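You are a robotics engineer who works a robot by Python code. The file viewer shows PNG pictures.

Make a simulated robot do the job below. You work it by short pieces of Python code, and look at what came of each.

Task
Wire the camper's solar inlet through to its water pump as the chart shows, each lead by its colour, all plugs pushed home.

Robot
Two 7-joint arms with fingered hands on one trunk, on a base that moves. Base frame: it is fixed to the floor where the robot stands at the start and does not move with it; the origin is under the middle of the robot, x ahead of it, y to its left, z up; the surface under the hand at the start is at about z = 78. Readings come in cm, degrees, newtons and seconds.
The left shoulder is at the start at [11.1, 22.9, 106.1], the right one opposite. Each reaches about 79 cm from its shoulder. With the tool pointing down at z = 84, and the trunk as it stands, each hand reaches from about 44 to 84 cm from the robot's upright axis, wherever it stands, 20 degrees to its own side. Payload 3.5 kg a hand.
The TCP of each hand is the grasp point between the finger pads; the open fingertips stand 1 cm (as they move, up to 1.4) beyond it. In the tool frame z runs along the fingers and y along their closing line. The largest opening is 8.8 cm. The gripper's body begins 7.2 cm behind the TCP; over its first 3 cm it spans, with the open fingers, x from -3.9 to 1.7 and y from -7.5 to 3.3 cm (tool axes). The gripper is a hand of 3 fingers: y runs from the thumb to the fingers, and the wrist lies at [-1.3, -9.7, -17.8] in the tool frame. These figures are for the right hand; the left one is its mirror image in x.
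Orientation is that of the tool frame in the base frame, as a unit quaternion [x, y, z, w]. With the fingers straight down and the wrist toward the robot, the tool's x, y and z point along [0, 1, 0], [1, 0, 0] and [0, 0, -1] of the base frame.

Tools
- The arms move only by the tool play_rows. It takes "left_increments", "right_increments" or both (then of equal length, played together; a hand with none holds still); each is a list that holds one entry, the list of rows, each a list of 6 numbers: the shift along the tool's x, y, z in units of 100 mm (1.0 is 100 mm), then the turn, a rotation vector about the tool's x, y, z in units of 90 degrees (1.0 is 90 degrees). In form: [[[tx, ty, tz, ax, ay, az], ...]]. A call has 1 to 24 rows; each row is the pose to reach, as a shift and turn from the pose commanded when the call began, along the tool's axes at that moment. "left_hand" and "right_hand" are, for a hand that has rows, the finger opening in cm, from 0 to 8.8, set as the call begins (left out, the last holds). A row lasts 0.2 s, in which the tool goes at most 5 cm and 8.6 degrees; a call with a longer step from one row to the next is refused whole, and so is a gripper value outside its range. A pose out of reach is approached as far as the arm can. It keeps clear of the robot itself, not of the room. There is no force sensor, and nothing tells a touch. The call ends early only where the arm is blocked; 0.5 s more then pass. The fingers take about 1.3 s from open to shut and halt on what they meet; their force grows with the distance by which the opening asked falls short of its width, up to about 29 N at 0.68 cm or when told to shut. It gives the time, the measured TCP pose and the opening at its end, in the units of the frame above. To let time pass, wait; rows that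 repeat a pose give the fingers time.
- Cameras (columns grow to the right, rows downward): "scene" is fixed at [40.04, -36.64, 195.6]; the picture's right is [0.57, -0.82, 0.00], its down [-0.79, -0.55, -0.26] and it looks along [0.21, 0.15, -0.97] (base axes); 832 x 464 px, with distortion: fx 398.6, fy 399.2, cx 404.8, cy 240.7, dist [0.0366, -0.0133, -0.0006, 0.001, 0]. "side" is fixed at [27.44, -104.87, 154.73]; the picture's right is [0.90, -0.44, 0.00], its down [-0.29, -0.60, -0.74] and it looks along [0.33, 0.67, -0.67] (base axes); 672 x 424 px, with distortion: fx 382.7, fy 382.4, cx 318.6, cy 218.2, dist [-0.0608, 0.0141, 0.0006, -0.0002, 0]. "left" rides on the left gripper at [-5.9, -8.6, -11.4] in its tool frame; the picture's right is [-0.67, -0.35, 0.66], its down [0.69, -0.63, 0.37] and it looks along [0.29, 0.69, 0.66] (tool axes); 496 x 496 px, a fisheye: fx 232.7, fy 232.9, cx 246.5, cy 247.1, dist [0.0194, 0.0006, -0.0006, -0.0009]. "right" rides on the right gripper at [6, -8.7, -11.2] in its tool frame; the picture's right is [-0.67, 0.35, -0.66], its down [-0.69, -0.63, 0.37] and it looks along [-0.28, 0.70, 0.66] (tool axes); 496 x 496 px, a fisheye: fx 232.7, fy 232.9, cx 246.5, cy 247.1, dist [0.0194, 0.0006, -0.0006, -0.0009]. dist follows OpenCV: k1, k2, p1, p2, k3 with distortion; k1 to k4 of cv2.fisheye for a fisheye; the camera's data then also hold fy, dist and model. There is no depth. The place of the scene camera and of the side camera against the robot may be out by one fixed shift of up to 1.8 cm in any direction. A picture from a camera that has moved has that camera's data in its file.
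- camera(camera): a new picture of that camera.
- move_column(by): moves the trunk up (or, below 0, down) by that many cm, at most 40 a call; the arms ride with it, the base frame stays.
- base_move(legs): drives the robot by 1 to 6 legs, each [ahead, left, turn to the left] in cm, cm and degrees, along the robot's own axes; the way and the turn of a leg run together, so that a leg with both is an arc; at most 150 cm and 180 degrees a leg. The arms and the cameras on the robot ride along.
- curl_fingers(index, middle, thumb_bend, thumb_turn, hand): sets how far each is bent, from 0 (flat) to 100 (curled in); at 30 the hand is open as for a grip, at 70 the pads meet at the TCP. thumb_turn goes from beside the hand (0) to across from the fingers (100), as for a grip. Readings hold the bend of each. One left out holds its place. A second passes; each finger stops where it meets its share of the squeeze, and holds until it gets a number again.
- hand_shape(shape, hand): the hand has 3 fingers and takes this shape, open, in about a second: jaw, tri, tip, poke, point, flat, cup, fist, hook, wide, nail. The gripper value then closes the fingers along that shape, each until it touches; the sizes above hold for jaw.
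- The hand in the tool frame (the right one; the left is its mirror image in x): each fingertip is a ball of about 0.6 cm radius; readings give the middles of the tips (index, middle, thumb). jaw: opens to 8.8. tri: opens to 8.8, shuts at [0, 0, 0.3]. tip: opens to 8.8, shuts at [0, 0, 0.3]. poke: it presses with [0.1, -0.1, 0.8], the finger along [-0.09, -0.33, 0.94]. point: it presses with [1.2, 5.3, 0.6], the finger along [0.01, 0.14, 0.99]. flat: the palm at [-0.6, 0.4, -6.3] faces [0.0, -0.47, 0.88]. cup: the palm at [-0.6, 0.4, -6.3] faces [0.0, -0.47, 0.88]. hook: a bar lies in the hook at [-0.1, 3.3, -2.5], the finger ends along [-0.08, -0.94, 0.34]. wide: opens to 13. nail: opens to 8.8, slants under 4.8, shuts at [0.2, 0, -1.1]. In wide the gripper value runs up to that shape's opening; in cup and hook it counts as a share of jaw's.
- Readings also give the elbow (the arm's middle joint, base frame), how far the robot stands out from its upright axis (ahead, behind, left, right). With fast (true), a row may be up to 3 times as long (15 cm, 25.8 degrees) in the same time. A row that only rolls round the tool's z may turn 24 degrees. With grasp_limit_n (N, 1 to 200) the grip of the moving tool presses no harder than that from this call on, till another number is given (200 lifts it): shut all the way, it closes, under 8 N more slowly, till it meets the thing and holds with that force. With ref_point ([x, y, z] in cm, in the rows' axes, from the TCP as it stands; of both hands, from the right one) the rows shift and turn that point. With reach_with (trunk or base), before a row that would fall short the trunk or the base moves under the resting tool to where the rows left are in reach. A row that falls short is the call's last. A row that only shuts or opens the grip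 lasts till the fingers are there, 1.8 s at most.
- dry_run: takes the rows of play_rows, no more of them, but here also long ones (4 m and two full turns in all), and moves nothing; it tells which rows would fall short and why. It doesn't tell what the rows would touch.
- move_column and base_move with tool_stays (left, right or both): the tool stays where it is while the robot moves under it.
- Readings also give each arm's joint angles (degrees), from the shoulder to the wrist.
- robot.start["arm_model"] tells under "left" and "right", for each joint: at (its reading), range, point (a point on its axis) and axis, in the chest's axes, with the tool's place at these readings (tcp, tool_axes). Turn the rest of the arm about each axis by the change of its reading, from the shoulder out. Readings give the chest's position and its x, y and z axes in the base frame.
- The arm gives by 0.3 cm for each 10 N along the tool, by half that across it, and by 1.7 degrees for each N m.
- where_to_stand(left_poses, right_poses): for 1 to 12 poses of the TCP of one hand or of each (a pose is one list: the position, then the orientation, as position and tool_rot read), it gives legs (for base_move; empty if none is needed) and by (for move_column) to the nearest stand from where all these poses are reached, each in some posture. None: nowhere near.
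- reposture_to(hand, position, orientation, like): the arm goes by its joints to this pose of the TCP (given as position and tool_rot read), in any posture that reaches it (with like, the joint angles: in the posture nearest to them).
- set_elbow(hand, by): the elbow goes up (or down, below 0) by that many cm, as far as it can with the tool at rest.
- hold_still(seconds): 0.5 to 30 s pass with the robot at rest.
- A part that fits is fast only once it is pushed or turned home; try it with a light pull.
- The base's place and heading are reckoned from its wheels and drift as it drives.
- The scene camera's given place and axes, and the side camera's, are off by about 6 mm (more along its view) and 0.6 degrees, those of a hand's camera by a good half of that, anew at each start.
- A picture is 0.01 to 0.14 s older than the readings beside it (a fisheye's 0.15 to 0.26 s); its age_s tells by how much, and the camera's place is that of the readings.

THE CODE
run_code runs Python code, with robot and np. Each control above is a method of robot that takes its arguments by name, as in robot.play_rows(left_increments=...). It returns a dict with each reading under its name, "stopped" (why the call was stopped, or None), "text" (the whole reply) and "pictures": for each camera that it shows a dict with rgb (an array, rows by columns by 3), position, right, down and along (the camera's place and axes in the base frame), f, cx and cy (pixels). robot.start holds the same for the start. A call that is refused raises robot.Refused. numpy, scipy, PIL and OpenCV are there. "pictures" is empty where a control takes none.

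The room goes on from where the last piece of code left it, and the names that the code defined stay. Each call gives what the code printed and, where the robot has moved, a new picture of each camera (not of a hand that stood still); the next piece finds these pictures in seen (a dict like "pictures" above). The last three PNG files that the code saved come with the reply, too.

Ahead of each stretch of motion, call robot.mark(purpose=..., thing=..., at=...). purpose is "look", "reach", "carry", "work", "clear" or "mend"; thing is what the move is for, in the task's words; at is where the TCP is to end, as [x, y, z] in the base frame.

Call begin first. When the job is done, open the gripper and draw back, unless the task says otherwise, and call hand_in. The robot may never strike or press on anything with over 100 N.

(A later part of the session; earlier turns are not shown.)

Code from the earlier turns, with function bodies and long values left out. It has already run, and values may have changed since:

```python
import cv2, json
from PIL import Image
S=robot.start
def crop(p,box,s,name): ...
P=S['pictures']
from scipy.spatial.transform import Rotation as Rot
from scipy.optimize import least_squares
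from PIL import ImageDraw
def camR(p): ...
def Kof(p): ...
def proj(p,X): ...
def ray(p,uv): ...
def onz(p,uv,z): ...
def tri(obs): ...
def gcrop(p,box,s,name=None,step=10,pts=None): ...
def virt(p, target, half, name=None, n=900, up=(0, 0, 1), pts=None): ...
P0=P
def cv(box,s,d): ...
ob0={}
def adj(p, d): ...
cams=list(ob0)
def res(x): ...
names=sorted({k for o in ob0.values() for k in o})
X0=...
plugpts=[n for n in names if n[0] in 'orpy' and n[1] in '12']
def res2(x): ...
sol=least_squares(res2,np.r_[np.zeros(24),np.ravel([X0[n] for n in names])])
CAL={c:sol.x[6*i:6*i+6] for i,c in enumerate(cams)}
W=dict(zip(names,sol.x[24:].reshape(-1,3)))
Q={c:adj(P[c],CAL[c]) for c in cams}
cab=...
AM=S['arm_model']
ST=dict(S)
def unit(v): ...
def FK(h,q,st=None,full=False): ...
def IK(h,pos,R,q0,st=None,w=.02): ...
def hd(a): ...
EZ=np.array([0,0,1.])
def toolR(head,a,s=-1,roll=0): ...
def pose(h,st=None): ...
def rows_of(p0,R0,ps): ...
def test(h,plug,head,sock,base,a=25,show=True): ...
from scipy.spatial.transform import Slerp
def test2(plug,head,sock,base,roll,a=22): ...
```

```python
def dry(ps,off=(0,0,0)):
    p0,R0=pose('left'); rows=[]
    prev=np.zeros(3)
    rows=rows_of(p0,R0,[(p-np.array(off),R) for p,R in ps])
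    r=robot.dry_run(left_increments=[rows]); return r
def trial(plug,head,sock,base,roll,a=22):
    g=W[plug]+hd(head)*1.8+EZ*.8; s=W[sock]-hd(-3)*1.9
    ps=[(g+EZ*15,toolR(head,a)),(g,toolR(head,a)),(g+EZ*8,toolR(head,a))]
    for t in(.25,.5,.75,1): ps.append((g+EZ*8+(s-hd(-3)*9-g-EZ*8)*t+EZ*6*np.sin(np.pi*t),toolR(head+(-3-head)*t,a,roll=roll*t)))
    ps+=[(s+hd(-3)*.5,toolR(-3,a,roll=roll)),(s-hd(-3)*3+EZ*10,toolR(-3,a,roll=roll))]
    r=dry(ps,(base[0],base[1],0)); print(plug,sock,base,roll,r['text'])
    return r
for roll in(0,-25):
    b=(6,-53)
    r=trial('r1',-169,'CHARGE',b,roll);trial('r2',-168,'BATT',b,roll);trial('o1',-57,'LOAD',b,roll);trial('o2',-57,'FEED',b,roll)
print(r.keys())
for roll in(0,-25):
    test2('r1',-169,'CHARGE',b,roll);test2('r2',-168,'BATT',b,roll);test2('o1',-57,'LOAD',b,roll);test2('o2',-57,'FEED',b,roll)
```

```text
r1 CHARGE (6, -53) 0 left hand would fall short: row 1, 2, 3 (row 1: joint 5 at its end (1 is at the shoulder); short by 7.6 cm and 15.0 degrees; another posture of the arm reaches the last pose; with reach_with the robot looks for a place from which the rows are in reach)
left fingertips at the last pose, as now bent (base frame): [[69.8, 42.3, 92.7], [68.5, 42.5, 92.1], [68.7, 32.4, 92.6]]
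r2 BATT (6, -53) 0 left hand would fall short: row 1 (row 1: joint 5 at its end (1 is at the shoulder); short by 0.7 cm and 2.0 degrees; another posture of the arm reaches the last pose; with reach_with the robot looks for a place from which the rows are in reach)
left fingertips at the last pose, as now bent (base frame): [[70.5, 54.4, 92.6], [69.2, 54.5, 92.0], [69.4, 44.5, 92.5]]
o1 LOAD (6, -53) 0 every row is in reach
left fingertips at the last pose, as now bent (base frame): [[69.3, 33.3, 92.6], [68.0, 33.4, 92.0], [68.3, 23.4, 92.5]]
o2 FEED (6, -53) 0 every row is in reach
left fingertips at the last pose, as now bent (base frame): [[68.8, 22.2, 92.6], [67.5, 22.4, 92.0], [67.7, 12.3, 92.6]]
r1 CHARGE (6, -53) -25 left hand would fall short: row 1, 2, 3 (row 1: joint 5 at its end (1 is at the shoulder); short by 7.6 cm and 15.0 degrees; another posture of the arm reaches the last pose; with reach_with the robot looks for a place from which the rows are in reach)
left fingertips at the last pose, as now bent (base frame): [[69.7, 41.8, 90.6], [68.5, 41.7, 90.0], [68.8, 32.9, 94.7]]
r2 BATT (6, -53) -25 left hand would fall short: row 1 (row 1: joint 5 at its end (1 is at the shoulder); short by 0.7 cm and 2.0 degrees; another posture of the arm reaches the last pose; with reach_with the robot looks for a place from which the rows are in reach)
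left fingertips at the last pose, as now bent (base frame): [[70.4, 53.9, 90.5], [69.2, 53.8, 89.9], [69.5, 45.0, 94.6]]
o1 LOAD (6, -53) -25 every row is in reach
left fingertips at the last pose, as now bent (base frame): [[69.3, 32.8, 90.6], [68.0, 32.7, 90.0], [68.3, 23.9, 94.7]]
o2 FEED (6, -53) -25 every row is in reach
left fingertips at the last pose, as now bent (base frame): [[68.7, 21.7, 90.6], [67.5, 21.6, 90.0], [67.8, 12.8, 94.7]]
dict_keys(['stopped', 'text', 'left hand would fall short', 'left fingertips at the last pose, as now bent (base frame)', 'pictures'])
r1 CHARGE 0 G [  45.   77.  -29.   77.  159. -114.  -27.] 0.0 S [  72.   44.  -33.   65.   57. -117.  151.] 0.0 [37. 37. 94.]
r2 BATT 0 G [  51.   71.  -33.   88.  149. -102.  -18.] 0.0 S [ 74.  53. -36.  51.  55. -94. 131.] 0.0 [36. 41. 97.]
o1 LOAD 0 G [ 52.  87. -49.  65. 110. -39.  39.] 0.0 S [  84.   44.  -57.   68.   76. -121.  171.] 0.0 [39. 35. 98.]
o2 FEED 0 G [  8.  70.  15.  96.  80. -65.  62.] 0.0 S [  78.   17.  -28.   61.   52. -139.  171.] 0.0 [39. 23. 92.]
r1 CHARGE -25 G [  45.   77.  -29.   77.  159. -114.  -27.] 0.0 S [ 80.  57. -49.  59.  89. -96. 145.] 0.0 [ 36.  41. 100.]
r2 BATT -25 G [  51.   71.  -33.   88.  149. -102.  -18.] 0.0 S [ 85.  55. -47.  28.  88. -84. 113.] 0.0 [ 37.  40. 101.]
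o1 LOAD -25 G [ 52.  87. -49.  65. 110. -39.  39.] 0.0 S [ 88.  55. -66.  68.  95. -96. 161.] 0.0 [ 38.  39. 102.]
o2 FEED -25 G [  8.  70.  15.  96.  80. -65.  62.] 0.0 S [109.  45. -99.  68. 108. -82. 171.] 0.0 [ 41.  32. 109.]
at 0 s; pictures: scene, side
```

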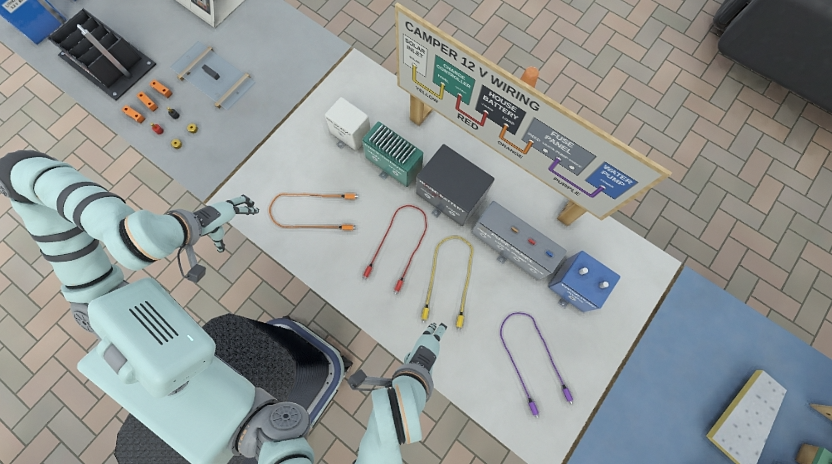

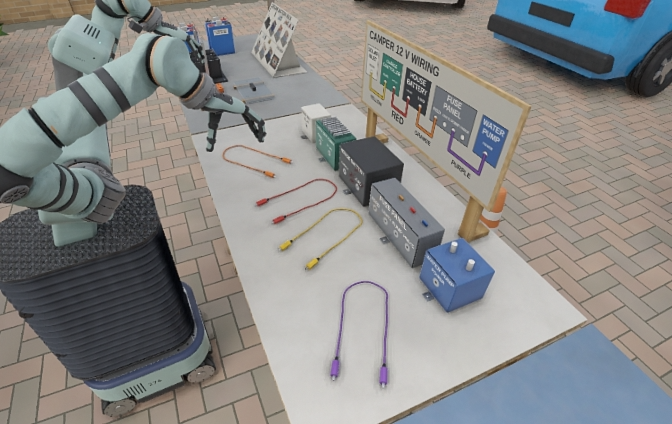

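```python
def trial(plug,head,sock,base,roll,a=22,pre=[]):
    g=W[plug]+hd(head)*1.8+EZ*.8; s=W[sock]-hd(-3)*1.9
    ps=pre+[(g+EZ*12,toolR(head,a)),(g,toolR(head,a)),(g+EZ*8,toolR(head,a))]
    for t in(.25,.5,.75,1): ps.append((g+EZ*8+(s-hd(-3)*9-g-EZ*8)*t+EZ*6*np.sin(np.pi*t),toolR(head+(-3-head)*t,a,roll=roll*t)))
    ps+=[(s+hd(-3)*.5,toolR(-3,a,roll=roll)),(s-hd(-3)*3+EZ*10,toolR(-3,a,roll=roll))]
    r=dry(ps,(base[0],base[1],0)); print(plug,sock,base,roll,r['text'].split('\n')[0][:170])
    return r
for b in((7,-32),(7,-38),(7,-44)):
    for roll in(0,):
        trial('r1',-169,'CHARGE',b,roll);trial('r2',-168,'BATT',b,roll);trial('o1',-57,'LOAD',b,roll);trial('o2',-57,'FEED',b,roll);trial('o2',-57,'FEED',b,-30);trial('y1',-159,'PANEL',b,roll);trial('y2',-158,'SOLAR',b,roll)
```

```text
r1 CHARGE (7, -32) 0 every row is in reach
r2 BATT (7, -32) 0 every row is in reach
o1 LOAD (7, -32) 0 every row is in reach
o2 FEED (7, -32) 0 left hand would fall short: row 5, 6, 7, 8, 9 (row 5: joint 7 at its end (1 is at the shoulder); short by 5.7 cm and 9.0 degrees; no clear posture reaches the last pose f
o2 FEED (7, -32) -30 left hand would fall short: row 7 (row 7: the arm would meet the robot's body; short by 1.4 cm and 2.0 degrees; another posture of the arm reaches the last pose; with rea
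y1 PANEL (7, -32) 0 every row is in reach
y2 SOLAR (7, -32) 0 every row is in reach
r1 CHARGE (7, -38) 0 every row is in reach
r2 BATT (7, -38) 0 every row is in reach
o1 LOAD (7, -38) 0 every row is in reach
o2 FEED (7, -38) 0 left hand would fall short: row 7 (row 7: the arm would meet the robot's body; short by 2.3 cm and 3.0 degrees; another posture of the arm reaches the last pose; with rea
o2 FEED (7, -38) -30 every row is in reach
y1 PANEL (7, -38) 0 every row is in reach
y2 SOLAR (7, -38) 0 every row is in reach
r1 CHARGE (7, -44) 0 left hand would fall short: row 7 (row 7: joint 6, 7 at its end (1 is at the shoulder); short by 0.7 cm and 6.0 degrees; another posture of the arm reaches the last pose;
r2 BATT (7, -44) 0 every row is in reach
o1 LOAD (7, -44) 0 every row is in reach
o2 FEED (7, -44) 0 every row is in reach
o2 FEED (7, -44) -30 every row is in reach
y1 PANEL (7, -44) 0 every row is in reach
y2 SOLAR (7, -44) 0 left hand would fall short: row 8, 9 (row 8: the arm is stretched; short by 2.1 cm and 0.0 degrees; another posture of the arm reaches the last pose; with reach_with the
at 0 s; pictures: scene, side
```

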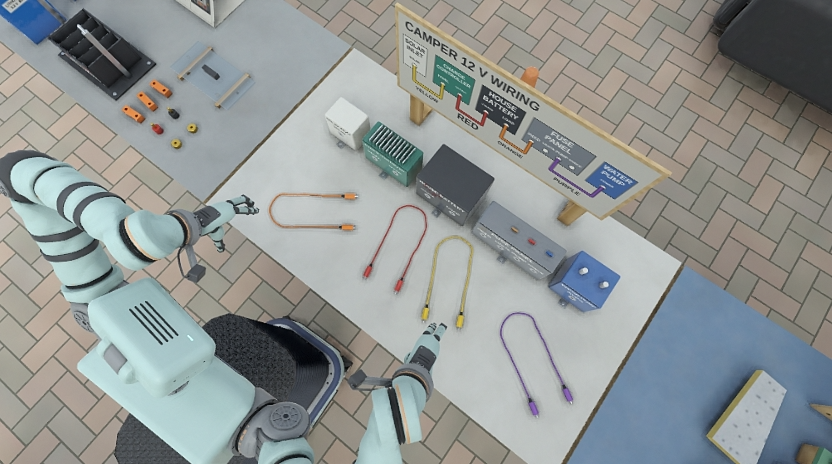

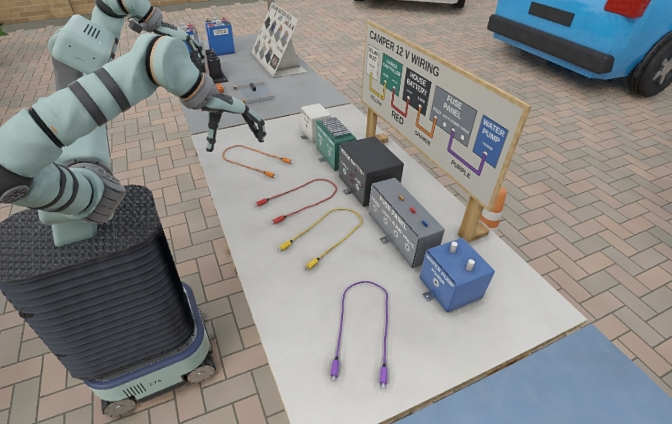

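```python
LOG=[]
def upd(r):
    global ST
    ST={**ST,**{k:v for k,v in r.items() if k not in('pictures',)}}
    if r.get('stopped'): print('STOPPED',r['stopped'])
    return r
def show(): print('t',ST['time'],'pos',ST['left_position'],'open',ST['left_opening'],'q',ST['left_joint angles'],'elbow',ST['left_elbow'],'tips',ST['left_fingertips'])
def curve(ps,lin=3.5,ang=7.5,nmin=2,blend=.35):
    # smooth path through key poses (corners rounded), resampled into rows with ease in and out
    Pn=np.array([p for p,R in ps]); Rs=Rot.from_matrix([R for p,R in ps]); n=len(ps)
    L=np.maximum(np.linalg.norm(np.diff(Pn,axis=0),axis=1)/lin,np.degrees((Rs[:-1].inv()*Rs[1:]).magnitude())/ang)+1e-6
    T=np.r_[0,np.cumsum(L)]; sl=Slerp(T,Rs)
    def at(t):
        t=min(max(t,0),T[-1]); return np.array([np.interp(t,T,Pn[:,k]) for k in range(3)]),sl(t)
    def sm(t):
        for i in range(1,n-1):
            b=blend*min(L[i-1],L[i])
            if abs(t-T[i])<b:
                u=(t-T[i]+b)/(2*b); (pa,Ra),(pb,Rb),(pc,Rc)=at(T[i]-b),at(T[i]),at(T[i]+b)
                R=Rb*Rot.from_rotvec((1-u)**2*(Rb.inv()*Ra).as_rotvec()+u*u*(Rb.inv()*Rc).as_rotvec())
                return (1-u)**2*pa+2*u*(1-u)*pb+u*u*pc,R
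        return at(t)
    N=max(nmin,int(np.ceil(T[-1]+1.2))); w=np.ones(N)
    if N>=3: w[0]=.55; w[-1]=.35
    if N>=6: w[-2]=.8
    ts=np.cumsum(w)/w.sum()*T[-1]
    return [(p,R.as_matrix()) for p,R in map(sm,ts)]
def play(ps,hand=None,**kw):
    global CMD
    for i in range(0,len(ps),24):
        ch=ps[i:i+24]; k=dict(kw)
        if hand is not None: k['left_hand']=hand
        r=upd(robot.play_rows(left_increments=[rows_of(*CMD,ch)],**k))
        if r.get('stopped') or 'short' in r['text']:
            print(r['text'][:700]); CMD=pose('left'); return r
        CMD=ch[-1]
    return r
def go(keys,hand=None,lin=3.5,ang=7.5,check=True,**kw):
    ps=curve([CMD]+keys,lin,ang)
    if check:
        sub=ps if len(ps)<=24 else [ps[int(i)] for i in np.linspace(0,len(ps)-1,24)]
        t=robot.dry_run(left_increments=[rows_of(*CMD,sub)])['text']
        if 'every row' not in t: raise RuntimeError(t)
    return play(ps,hand,**kw)
def err():
    p,R=pose('left'); return p-CMD[0],np.degrees(Rot.from_matrix(R@CMD[1].T).as_rotvec())
PIC={}
def snap(name,cam='left'):
    r=robot.camera(camera=cam); p=r['pictures'][cam]; p=dict(p); p['st']=dict(ST); PIC[name]=p; return p
A=22
g=W['r2']+hd(-168)*1.8
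robot.mark(purpose='reach',thing='red lead, first plug',at=[float(v) for v in g+EZ*.8])
r=upd(robot.base_move(legs=[[6.8,-40,0]])); print(r['text'])
CMD=pose('left')
```

```text
time: 3.0
left_position: [47.36, -35.51, 117.28]
left_tool_rot: [0.707, 0.708, 0.0, -0.001]
left_opening: 8.78
left_shape: jaw
left_bend: [30.0, 30.0, 30.0, 97.0]
left_fingertips: [[-0.59, 4.92, 0.17], [0.89, 4.91, 0.27], [0.05, -4.96, 0.09]]
left_joint angles: [156.9, 61.7, -80.4, 110.2, 147.2, -115.8, 121.4]
left_elbow: [34.11, -6.33, 128.98]
right_position: [48.66, -78.87, 115.48]
right_tool_rot: [0.708, 0.706, 0.0, -0.001]
right_opening: 8.77
right_shape: jaw
right_bend: [30.0, 30.0, 30.0, 97.0]
right_fingertips: [[0.46, 4.87, 0.26], [-0.87, 4.96, 0.26], [-0.03, -5.04, 0.09]]
right_joint angles: [56.0, 142.2, -15.7, 106.8, 155.8, -81.0, 38.6]
right_elbow: [12.12, -85.1, 124.16]
trunk travel left (down, up): [-12.5, 33.0]
robot x, y, heading: [7.34, -40.55, 0.2]
stands out: [47.8, 23.8, 40.1, 51.8]
chest position: [12.86, -41.15, 103.88]
chest axes: [[0.9587, 0.0006, -0.2845], [-0.0001, 1.0, 0.0019], [0.2845, -0.0018, 0.9587]]
at 3 s; pictures: scene, right, left, side
```

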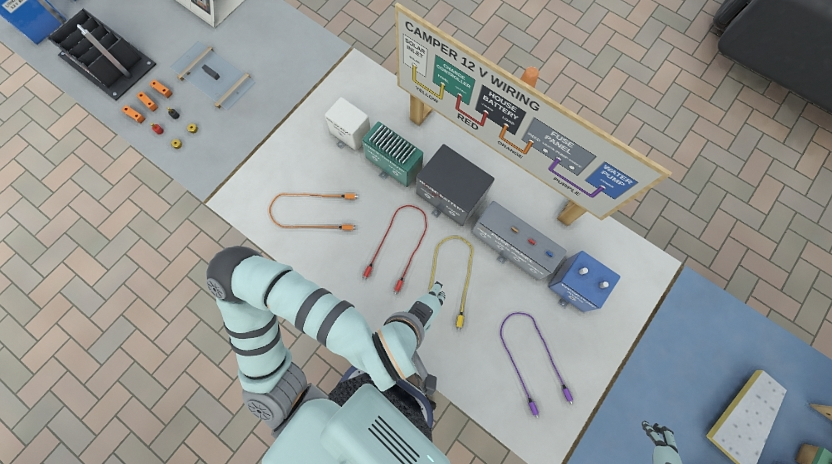

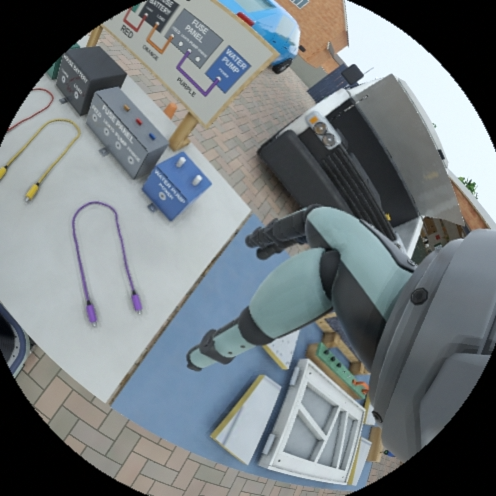

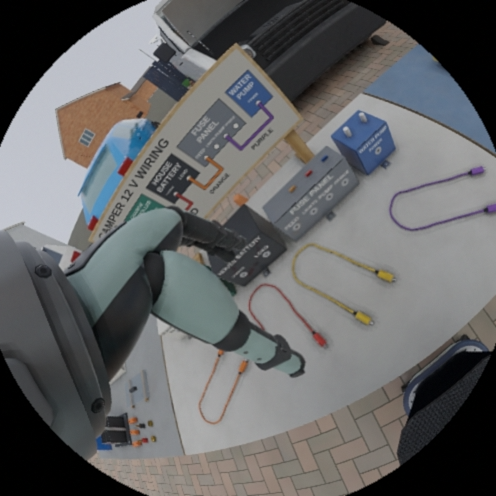

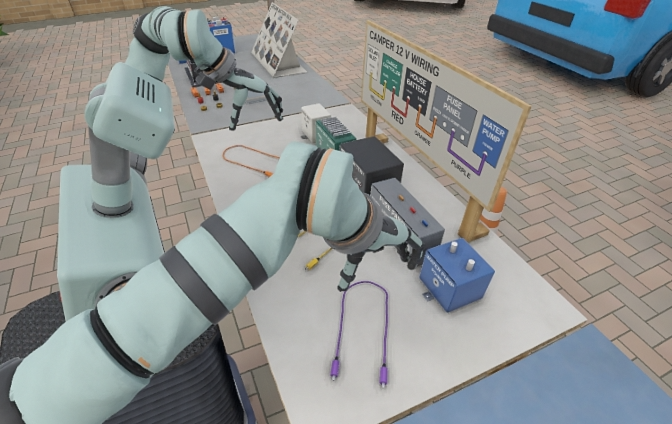

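```python
PIC['L0']=dict(P0['left'],st=dict(S)); PIC['L1']=dict(seen['left'],st=dict(ST)); PIC['R1']=dict(seen['right'],st=dict(ST))
allp=np.array([W[n] for n in names])
qL=adj(PIC['L1'],CAL['left']); qR=adj(PIC['R1'],CAL['right'])
gcrop(qL,(230,130,410,360),5,'a.png',pts=proj(qL,allp))
gcrop(qR,(10,50,200,335),4,'b.png',pts=proj(qR,allp))
```

```text
at 3 s; pictures: a.png, b.png
```

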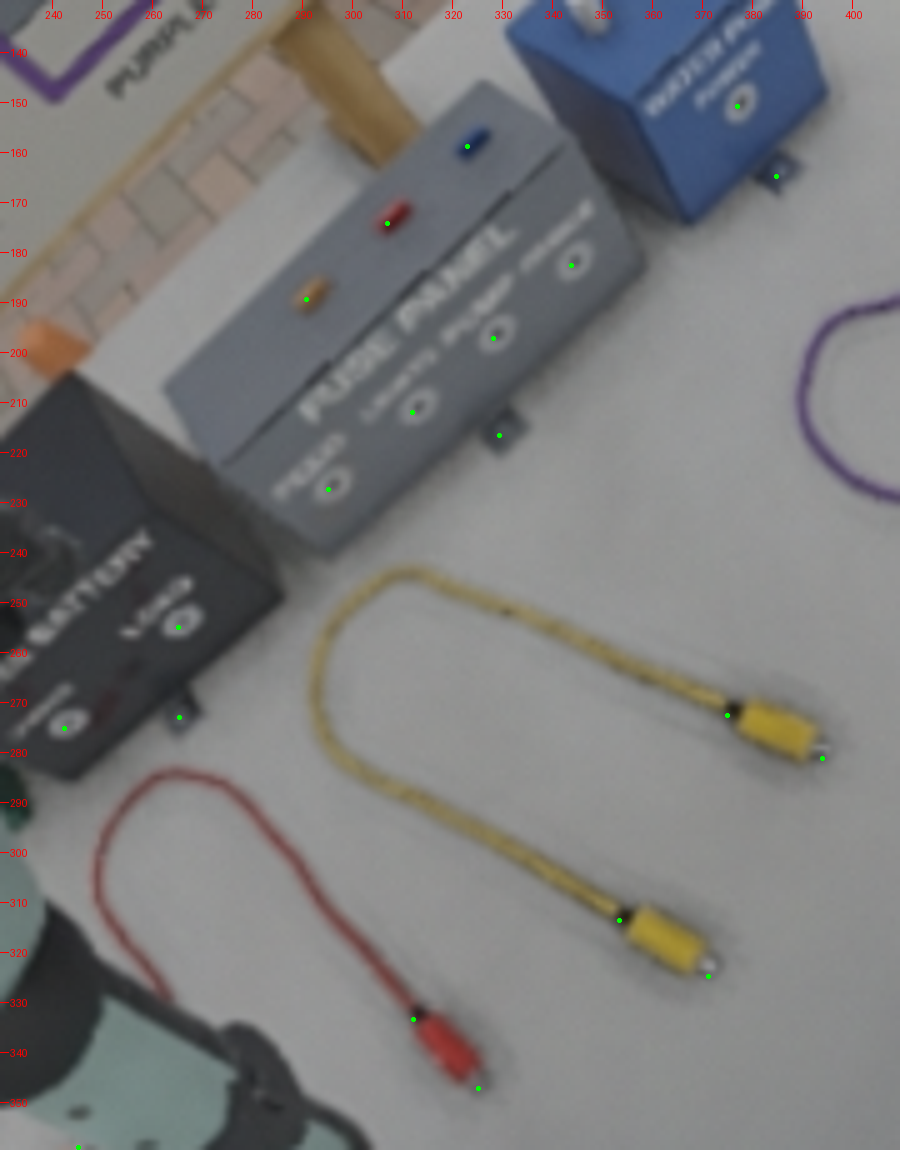

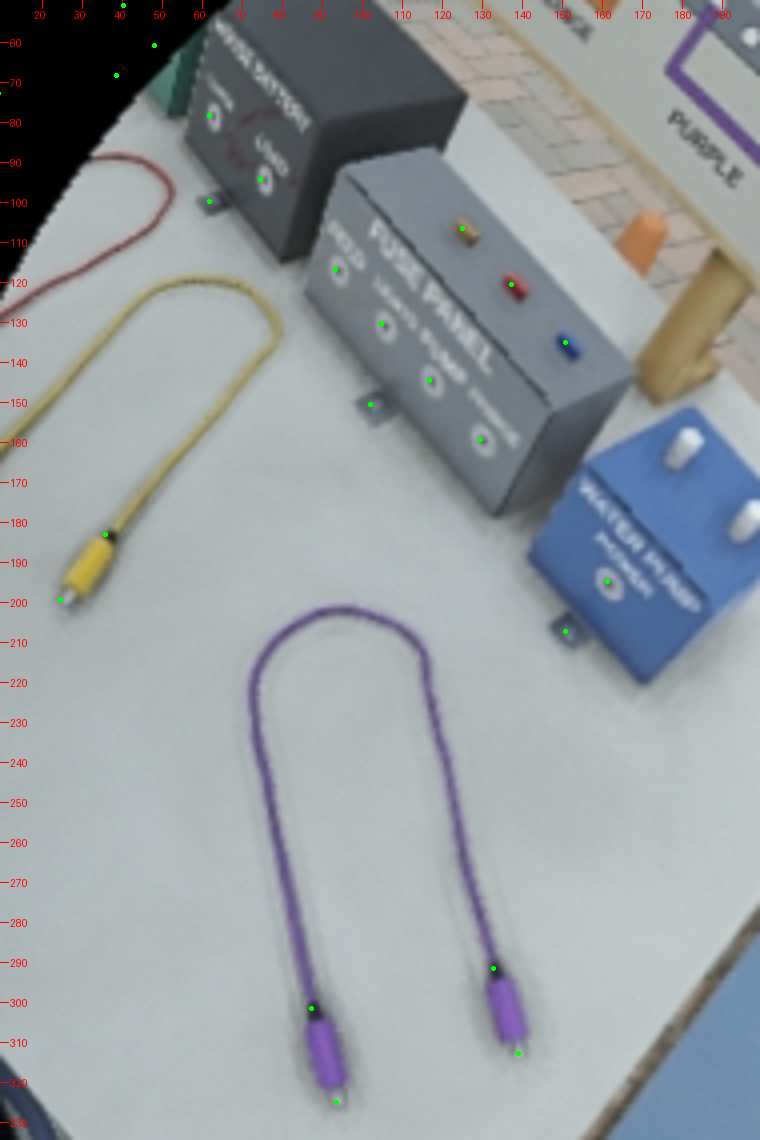

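```python
g=W['r2']+hd(-168)*1.8+np.array([0,-.3,0])
r=go([(g+EZ*9,toolR(-168,A))],hand=4.0); show(); print(err())
p=snap('L2'); q=adj(p,CAL['left'])
gcrop(q,(150,150,400,400),4,'a.png',pts=proj(q,allp))
```

```text
t 6.3 pos [53.65, -23.84, 87.5] open 4.04 q [77.1, 74.4, -55.3, 104.6, 149.4, -81.8, -6.1] elbow [37.51, 6.56, 103.1] tips [[-0.47, 2.61, 0.34], [0.95, 2.64, 0.28], [0.01, -2.73, 0.16]]
(array([-0.21,  0.14,  0.27]), array([-0.07,  0.02,  0.29]))
at 6 s; pictures: scene, left, side, a.png
```

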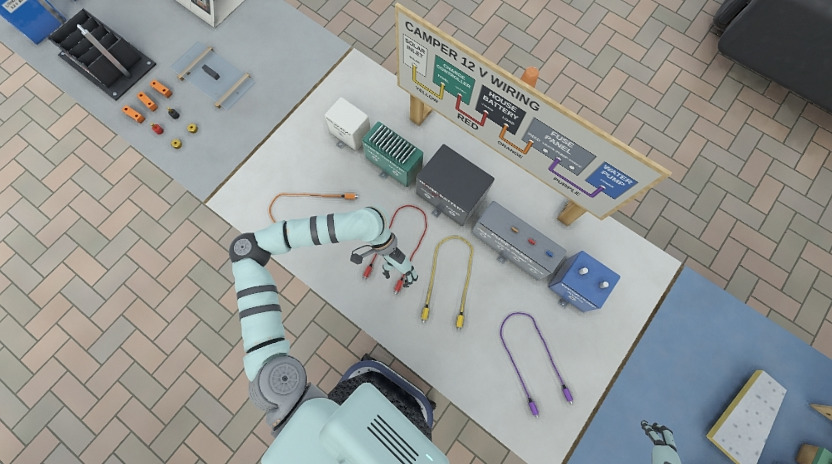

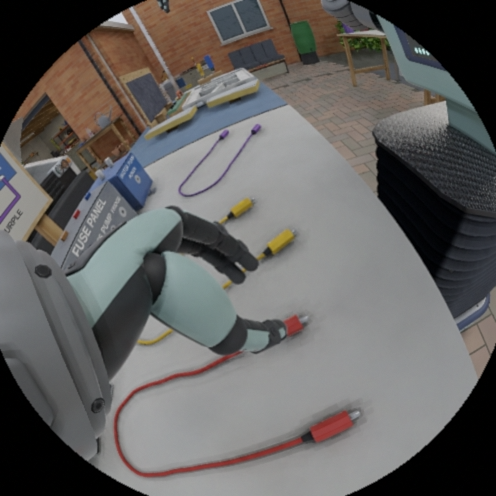

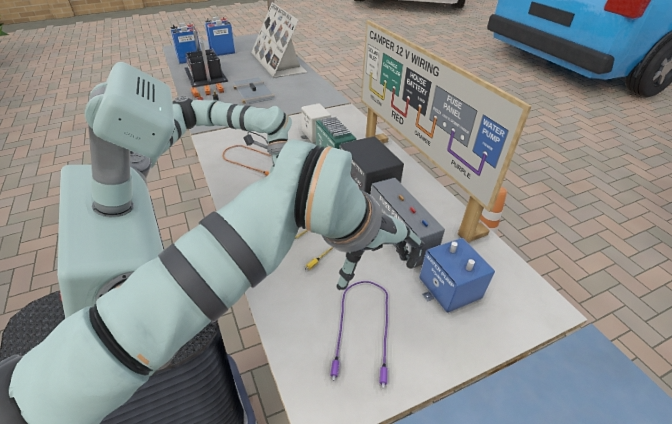

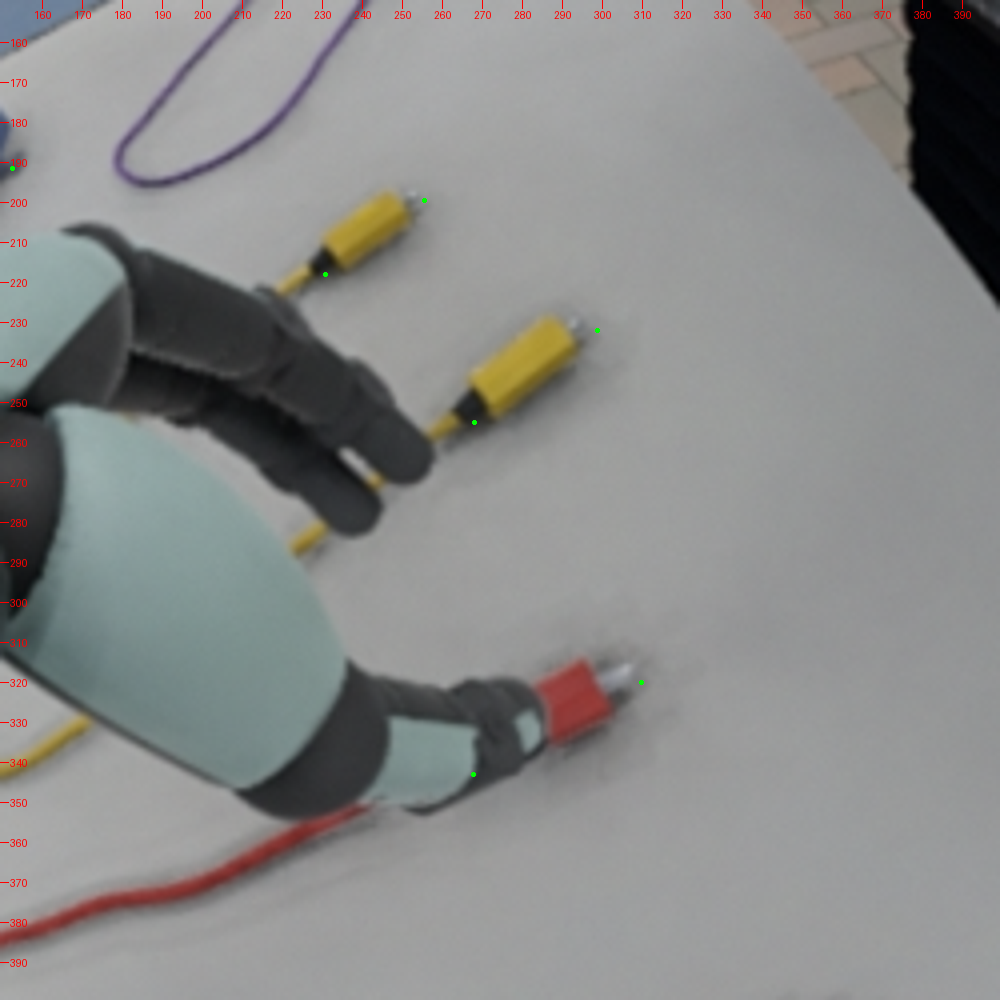

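```python
virt(q,W['r1']+hd(-169)*2.2,4,'a.png',n=900)
virt(q,W['y1']+hd(-160)*2.2,4,'b.png',n=900)
virt(q,W['r2']+hd(-168)*2.2,4,'c.png',n=900)
pL,RL=pose('left')
print(RL.T@(p['position']-pL), camR(p)@RL)
for k in('L0','L1'):
    a,b=pose('left',PIC[k]['st']); print(b.T@(PIC[k]['position']-a))
print(ST['chest position'],ST['chest axes'],FK('left',ST['left_joint angles'])[0])
```

```text
[ -5.93  -8.58 -11.24] [[-0.67 -0.35  0.66]
 [ 0.69 -0.63  0.37]
 [ 0.28  0.7   0.66]]
[ -5.85  -8.62 -11.28]
[ -5.79  -8.57 -11.37]
[12.99, -40.78, 103.72] [[0.9586, 0.0003, -0.2846], [-0.0002, 1.0, 0.0002], [0.2846, -0.0001, 0.9586]] [ 53.45 -23.73  87.52]
at 6 s; pictures: a.png, b.png, c.png
```

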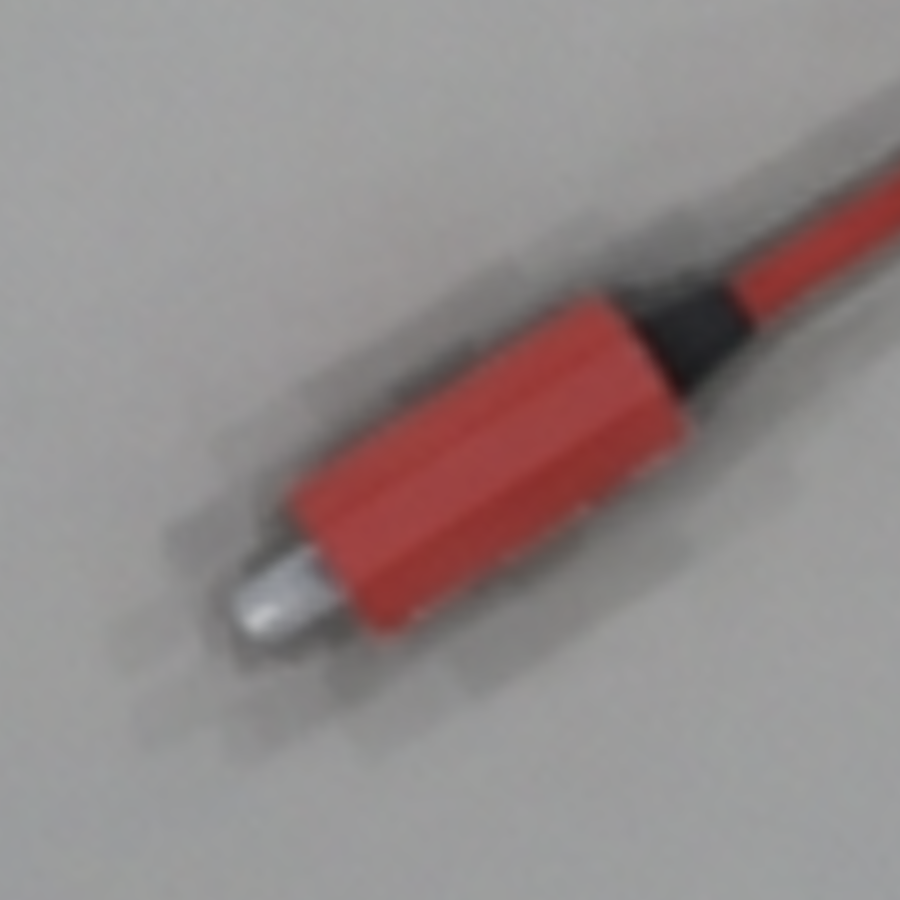

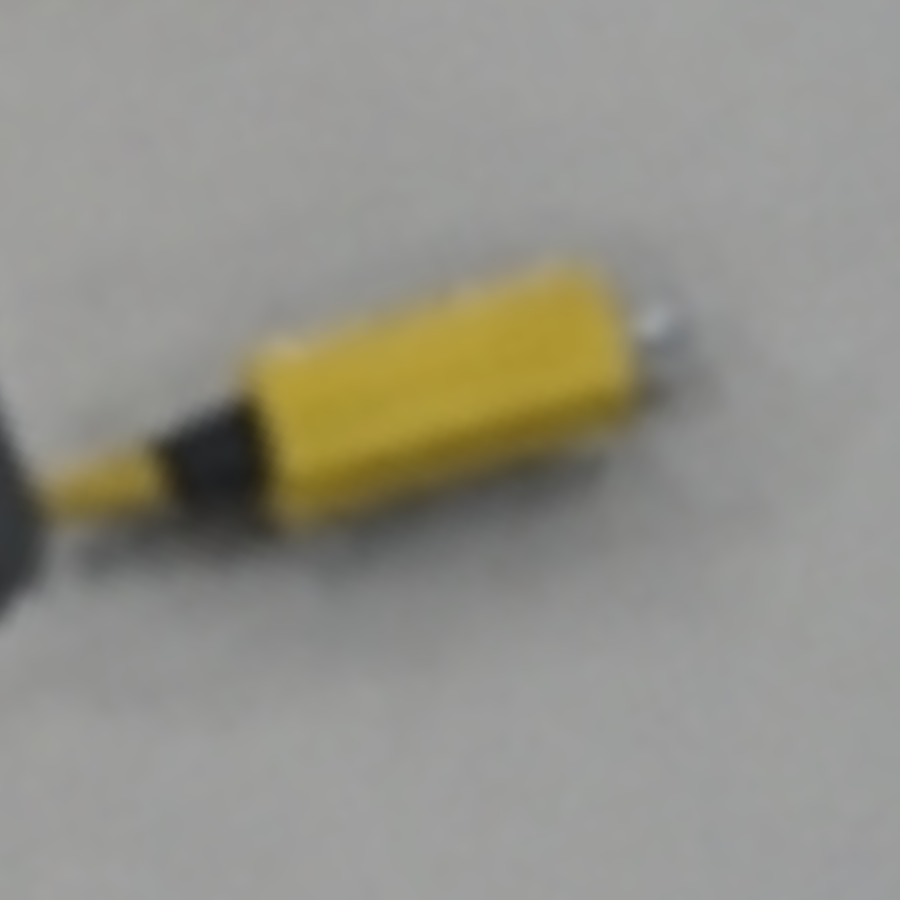

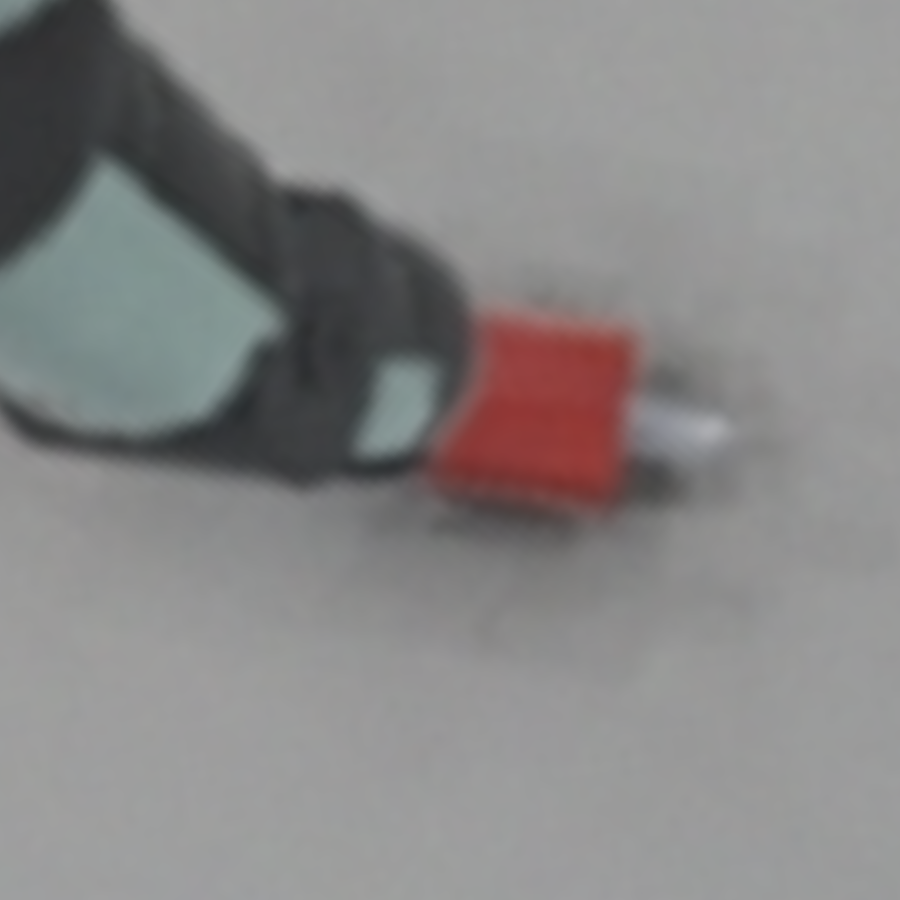

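```python
from scipy.spatial import ConvexHull
from scipy.ndimage import gaussian_filter, binary_dilation, binary_erosion
from scipy.special import erf
HUE={'r':(150,50,48),'y':(175,150,50),'o':(190,110,50),'p':(115,65,150)}
PL=3.2; PA=.75
def axis_of(head,pitch): return np.cos(np.radians(pitch))*hd(head)+np.sin(np.radians(pitch))*EZ
def prism(c,u,a=None,L=None,upv=EZ):
    a=a or PA; L=L or PL
    v=unit(np.cross(upv,u)); w=np.cross(u,v); an=np.radians(22.5+45*np.arange(8)); r=a/np.cos(np.pi/8)
    ring=r*(np.outer(np.cos(an),v)+np.outer(np.sin(an),w)); return np.r_[c-u*L/2+ring,c+u*L/2+ring]
def sdist(pts,uv):
    h=ConvexHull(pts); return (uv@h.equations[:,:2].T+h.equations[:,2]).max(1)
def colness(p,col):
    im=p['rgb'].astype(float); h=np.array(HUE[col],float); hc=h-h.mean(); hc/=np.linalg.norm(hc)
    c=(im-im.mean(2,keepdims=True))@hc
    return c
def fitplug(p,col,c0,u0,free_size=False,upv=EZ,name=None,rear=True):
    # fit the plug's outline in one picture; it moves across the line of sight only, and turns about it
    m=colness(p,col); view=unit(c0-p['position']); e1=unit(u0-view*(u0@view)); e2=np.cross(view,e1)
    im=p['rgb'].astype(float); lum=im.mean(2)
    occ=(np.abs(m)<18)&(lum<85)|((im[...,1]-im[...,0]>9)&(im[...,2]-im[...,0]>5)&(im[...,1]>im[...,2]-6))
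    occ=binary_dilation(binary_erosion(occ,iterations=1),iterations=3)
    def mk(x):
        return c0+e1*x[0]+e2*x[1],Rot.from_rotvec(view*np.radians(x[2])).apply(u0),PA+(x[3] if free_size else 0),PL+(x[4] if free_size else 0)
    x=np.zeros(5)
    for it,(mar,sg) in enumerate(((12,2.5),(6,1.3),(4,.9))):
        c,u,a,L=mk(x); v=proj(p,prism(c,u,a,L,upv)); lo=np.maximum(v.min(0)-mar-2,0).astype(int); hi=np.minimum(v.max(0)+mar+2,np.array(m.shape[::-1])-1).astype(int)
        uu,vv=np.meshgrid(np.arange(lo[0],hi[0]+1),np.arange(lo[1],hi[1]+1)); uv=np.c_[uu.ravel(),vv.ravel()]
        sd=sdist(v,uv); keep=(sd<mar)&~occ[uv[:,1],uv[:,0]]
        cabl=proj(p,prism(c-u*(L/2+2.4),u,.55,4,upv)); keep&=sdist(cabl,uv)>0
        uv=uv[keep]; mm=m[uv[:,1],uv[:,0]]; top=np.percentile(mm[sd[keep]<0],60); bg=np.median(mm[sd[keep]>mar*.6])
        y=np.clip((mm-bg)/(top-bg),.12,.78)
        def f(x):
            c,u,a,L=mk(x); s=sdist(proj(p,prism(c,u,a,L,upv)),uv)
            return np.r_[np.clip(.5-.5*erf(s/sg/1.414),.12,.78)-y,x[3:]*(.01 if free_size else 1),x[2]*.01]
        s=least_squares(f,x,diff_step=None,x_scale=[.1,.1,2,.1,.1],loss='soft_l1',f_scale=.2); x=s.x
    c,u,a,L=mk(x)
    if name: drawplug(p,c,u,name,a,L,upv)
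    return c,u,a,L
def drawplug(p,c,u,name,a=None,L=None,upv=EZ,half=3.5,n=700,extra=None):
    L=L or PL
    vq=virt(p,c+u*.5,half,n=n); I=Image.fromarray(vq['rgb'].copy()); d=ImageDraw.Draw(I)
    for V,cl in((prism(c,u,a,L,upv),(0,255,0)),(prism(c+u*(L/2+.475),u,.26,.95,upv),(0,255,255))):
        v=proj(vq,V); h=ConvexHull(v).vertices; d.line([tuple(v[i]) for i in list(h)+[h[0]]],fill=cl)
    if extra is not None:
        for x,y in proj(vq,extra): d.ellipse([x-1.5,y-1.5,x+1.5,y+1.5],fill=(255,0,255))
    if isinstance(name,str): I.save(name)
    return I
def sheet(ims,name,cols=3):
    w,h=ims[0].size; o=Image.new('RGB',(w*min(cols,len(ims)),h*((len(ims)+cols-1)//cols)))
    for i,m in enumerate(ims): o.paste(m,(w*(i%cols),h*(i//cols)))
    o.save(name)
PG={n:(W[n]+unit(W[n+'t']-W[n])*2.05,unit((W[n+'t']-W[n])*[1,1,0])) for n in ['o1','o2','r1','r2','y1','y2','p1','p2']}
ims=[]
for pk,ns in(('L2',['r1','y1','y2','r2']),('L1',['r2','y1','y2']),('L0',['r1','r2','o1','o2','y1'])):
    q=adj(PIC[pk],CAL['left'])
    for n in ns:
        c,u,a,L=fitplug(q,n[0],*PG[n],free_size=(n!='r2' or pk!='L2')); print(pk,n,c,c-PG[n][0],round(a,3),round(L,3)); ims.append(drawplug(q,c,u,1,a,L,n=350))
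sheet(ims,'a.png',4)
```

```text
L2 r1 [ 51.89 -14.08  78.24] [ 0.08 -0.27 -0.02] 0.755 3.253
L2 y1 [ 51.3  -34.87  78.67] [-0.03 -0.44  0.37] 0.684 3.068
L2 y2 [ 55.07 -44.08  78.69] [-0.13 -0.33  0.39] 0.707 2.988
L2 r2 [ 53.68 -24.18  78.41] [ 0.06 -0.47  0.17] 0.75 3.2
L1 r2 [ 53.55 -23.98  78.13] [-0.06 -0.26 -0.11] 0.72 2.933
L1 y1 [ 51.26 -34.83  78.22] [-0.08 -0.39 -0.07] 0.752 2.966
L1 y2 [ 55.06 -44.18  78.28] [-0.14 -0.43 -0.02] 0.743 2.978
L0 r1 [ 51.71 -13.82  78.22] [-0.1  -0.   -0.04] 0.721 2.936
L0 r2 [ 53.46 -23.78  78.2 ] [-0.15 -0.06 -0.04] 0.728 2.959
L0 o1 [67.74  4.63 78.3 ] [-0.03  0.01 -0.02] 0.759 2.992
L0 o2 [59.25 -0.81 78.31] [ 0.03 -0.15  0.02] 0.742 2.929
L0 y1 [ 51.11 -34.59  78.31] [-0.23 -0.15  0.02] 0.723 3.151
at 6 s; pictures: a.png
```

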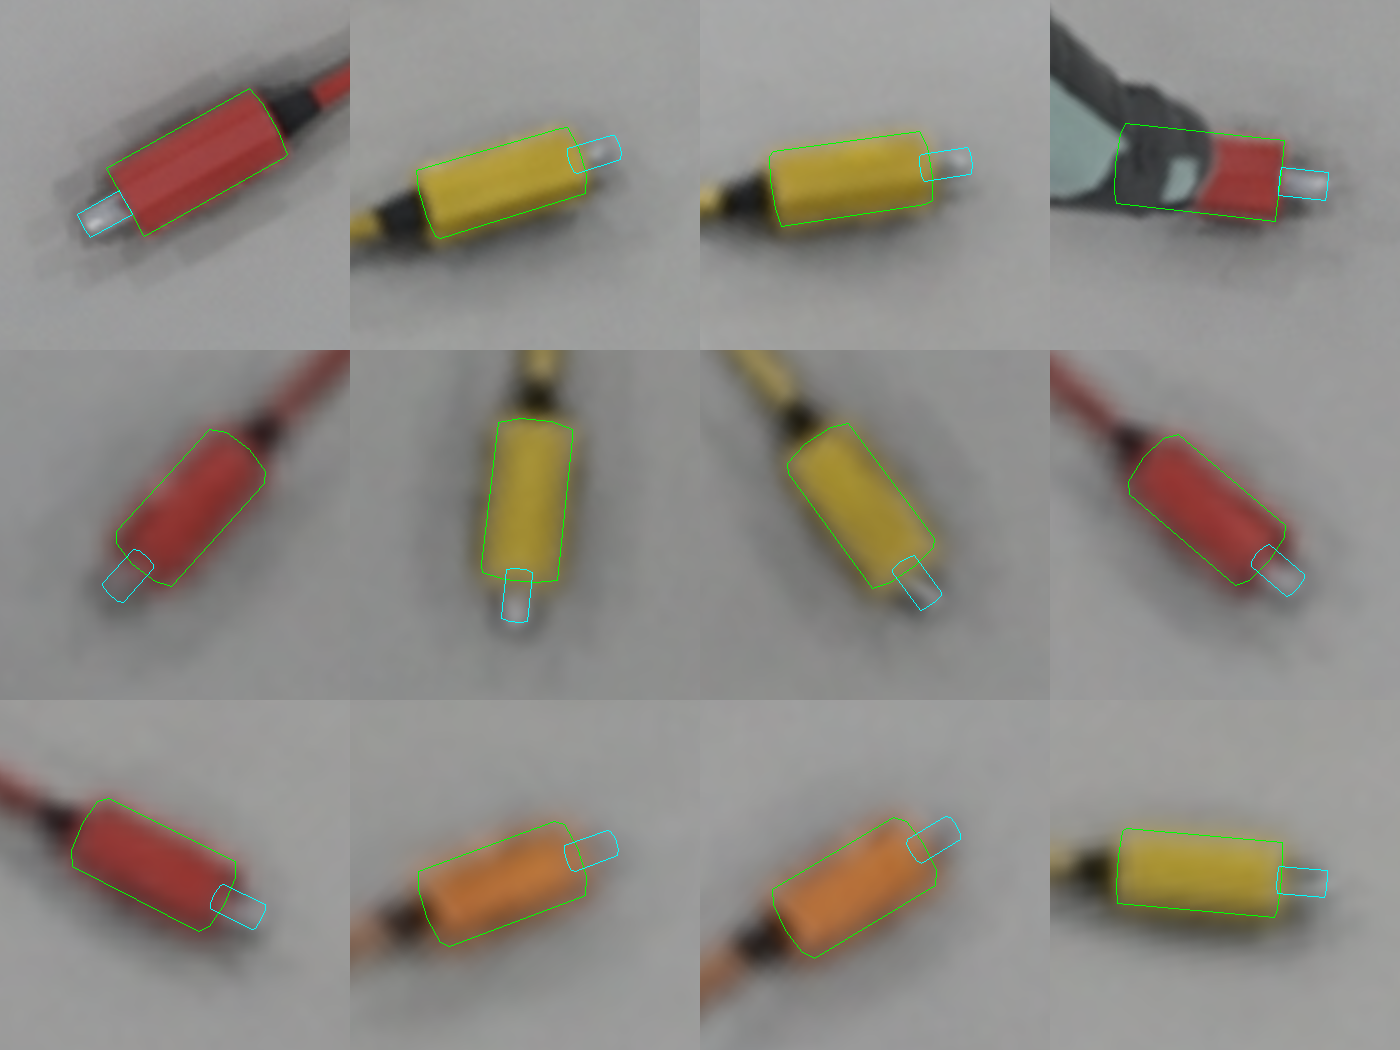

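```python
UN=hd(-3.03); UY=np.cross(EZ,UN)
def face(p,c,half=2.0,n=200,un=None):
    un=UN if un is None else un; uy=np.cross(EZ,un)
    s=(np.arange(n)-(n-1)/2)*2*half/n; a,b=np.meshgrid(s,s)
    X=c+(-a[...,None]*uy-b[...,None]*EZ).reshape(-1,3); m=proj(p,X).reshape(n,n,2).astype(np.float32)
    return cv2.remap(p['rgb'],m[...,0],m[...,1],cv2.INTER_CUBIC),s,uy
def findring(p,c,RO=.95,RI=.32,search=.8):
    im,s,uy=face(p,c); g=im.astype(float).min(2); a,b=np.meshgrid(s,s); k=np.abs(s)<=1.2
    r=np.hypot(a,b)[np.ix_(k,k)]; T=((r<RO)&(r>RI)).astype(float); T=gaussian_filter(T,4); M=(r<1.2).astype(np.float32)
    cc=cv2.matchTemplate(g.astype(np.float32),T.astype(np.float32),cv2.TM_CCOEFF_NORMED,mask=M); cc[~np.isfinite(cc)]=0
    i,j=np.unravel_index(cc.argmax(),cc.shape); o=(cc.shape[0]-1)/2; st=s[1]-s[0]
    X=c-(j-o)*st*uy-(i-o)*st*EZ
    I=Image.fromarray(im.copy()); d=ImageDraw.Draw(I); x=(len(s)-1)/2+(j-o); y=(len(s)-1)/2+(i-o)
    for rr in(RO,RI): d.ellipse([x-rr/st,y-rr/st,x+rr/st,y+rr/st],outline=(0,255,0))
    return proj(p,X)[0],cc.max(),I
PIC['R0']=dict(P0['right'],st=dict(S)); PIC['scene0']=dict(P0['scene']); PIC['side0']=dict(P0['side'])
CAMOF=lambda k:'scene' if k.startswith('scene') else 'side' if k.startswith('side') else 'left' if k[0]=='L' else 'right'
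STN={'L0':0,'R0':0,'scene0':0,'side0':0,'L1':1,'R1':1,'L2':1}
SOCK=['SOLAR','PANEL','BATT','CHARGE','LOAD','FEED','LIGHTS','PUMP','FRIDGE','POWER']
OBS=[]
for k,c in(('L0','left'),('R0','right'),('scene0','scene'),('side0','side')):
    for n,uv in ob0[c].items():
        if n in SOCK or n[0] in 'bf': OBS.append((k,n,np.array(uv),.35))
ims=[]
for k,ns in(('L1',SOCK[3:]),('R1',SOCK[3:])):
    q=adj(PIC[k],CAL[CAMOF(k)])
    for n in ns:
        uv,sc,I=findring(q,W[n]); ims.append(I); OBS.append((k,n,uv,.35))
sheet(ims,'a.png',7)
ims=[]
for pk,ns in(('L2',['r1','y1','y2','r2','p1','p2']),('L1',['r2','y1','y2','p2']),('L0',['r1','r2','o1','o2','y1','y2']),('R0',['r1','r2','o1','o2','y1','y2','p1','p2']),('R1',['y2','p1','p2']),('scene0',list(PG)),('side0',['r1','r2','y1','y2','p1','p2'])):
    q=adj(PIC[pk],CAL[CAMOF(pk)])
    for n in ns:
        c,u,a,L=fitplug(q,n[0],*PG[n],free_size=(n!='r2' or pk!='L2')); ims.append(drawplug(q,c,u,1,a,L,n=150)); OBS.append((pk,n+'c',proj(q,c)[0],.35))
sheet(ims,'b.png',9)
def tipsview(p,name,cal=None):
    q=adj(p,CAL['left'] if cal is None else cal); a,b=pose('left',p['st']); T=a+np.array(p['st']['left_fingertips'])@b.T
    box=(200,220,330,360); s=7; I=gcrop(q,box,s); d=ImageDraw.Draw(I)
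    for X in T:
        u,v=proj(q,X)[0]; r=.6/np.linalg.norm(X-q['position'])*232.7*s; x=(u-box[0]+.5)*s;y=(v-box[1]+.5)*s; d.ellipse([x-r,y-r,x+r,y+r],outline=(0,255,0))
    I.save(name)
tipsview(PIC['L2'],'c.png')
```

```text
at 6 s; pictures: a.png, b.png, c.png
```

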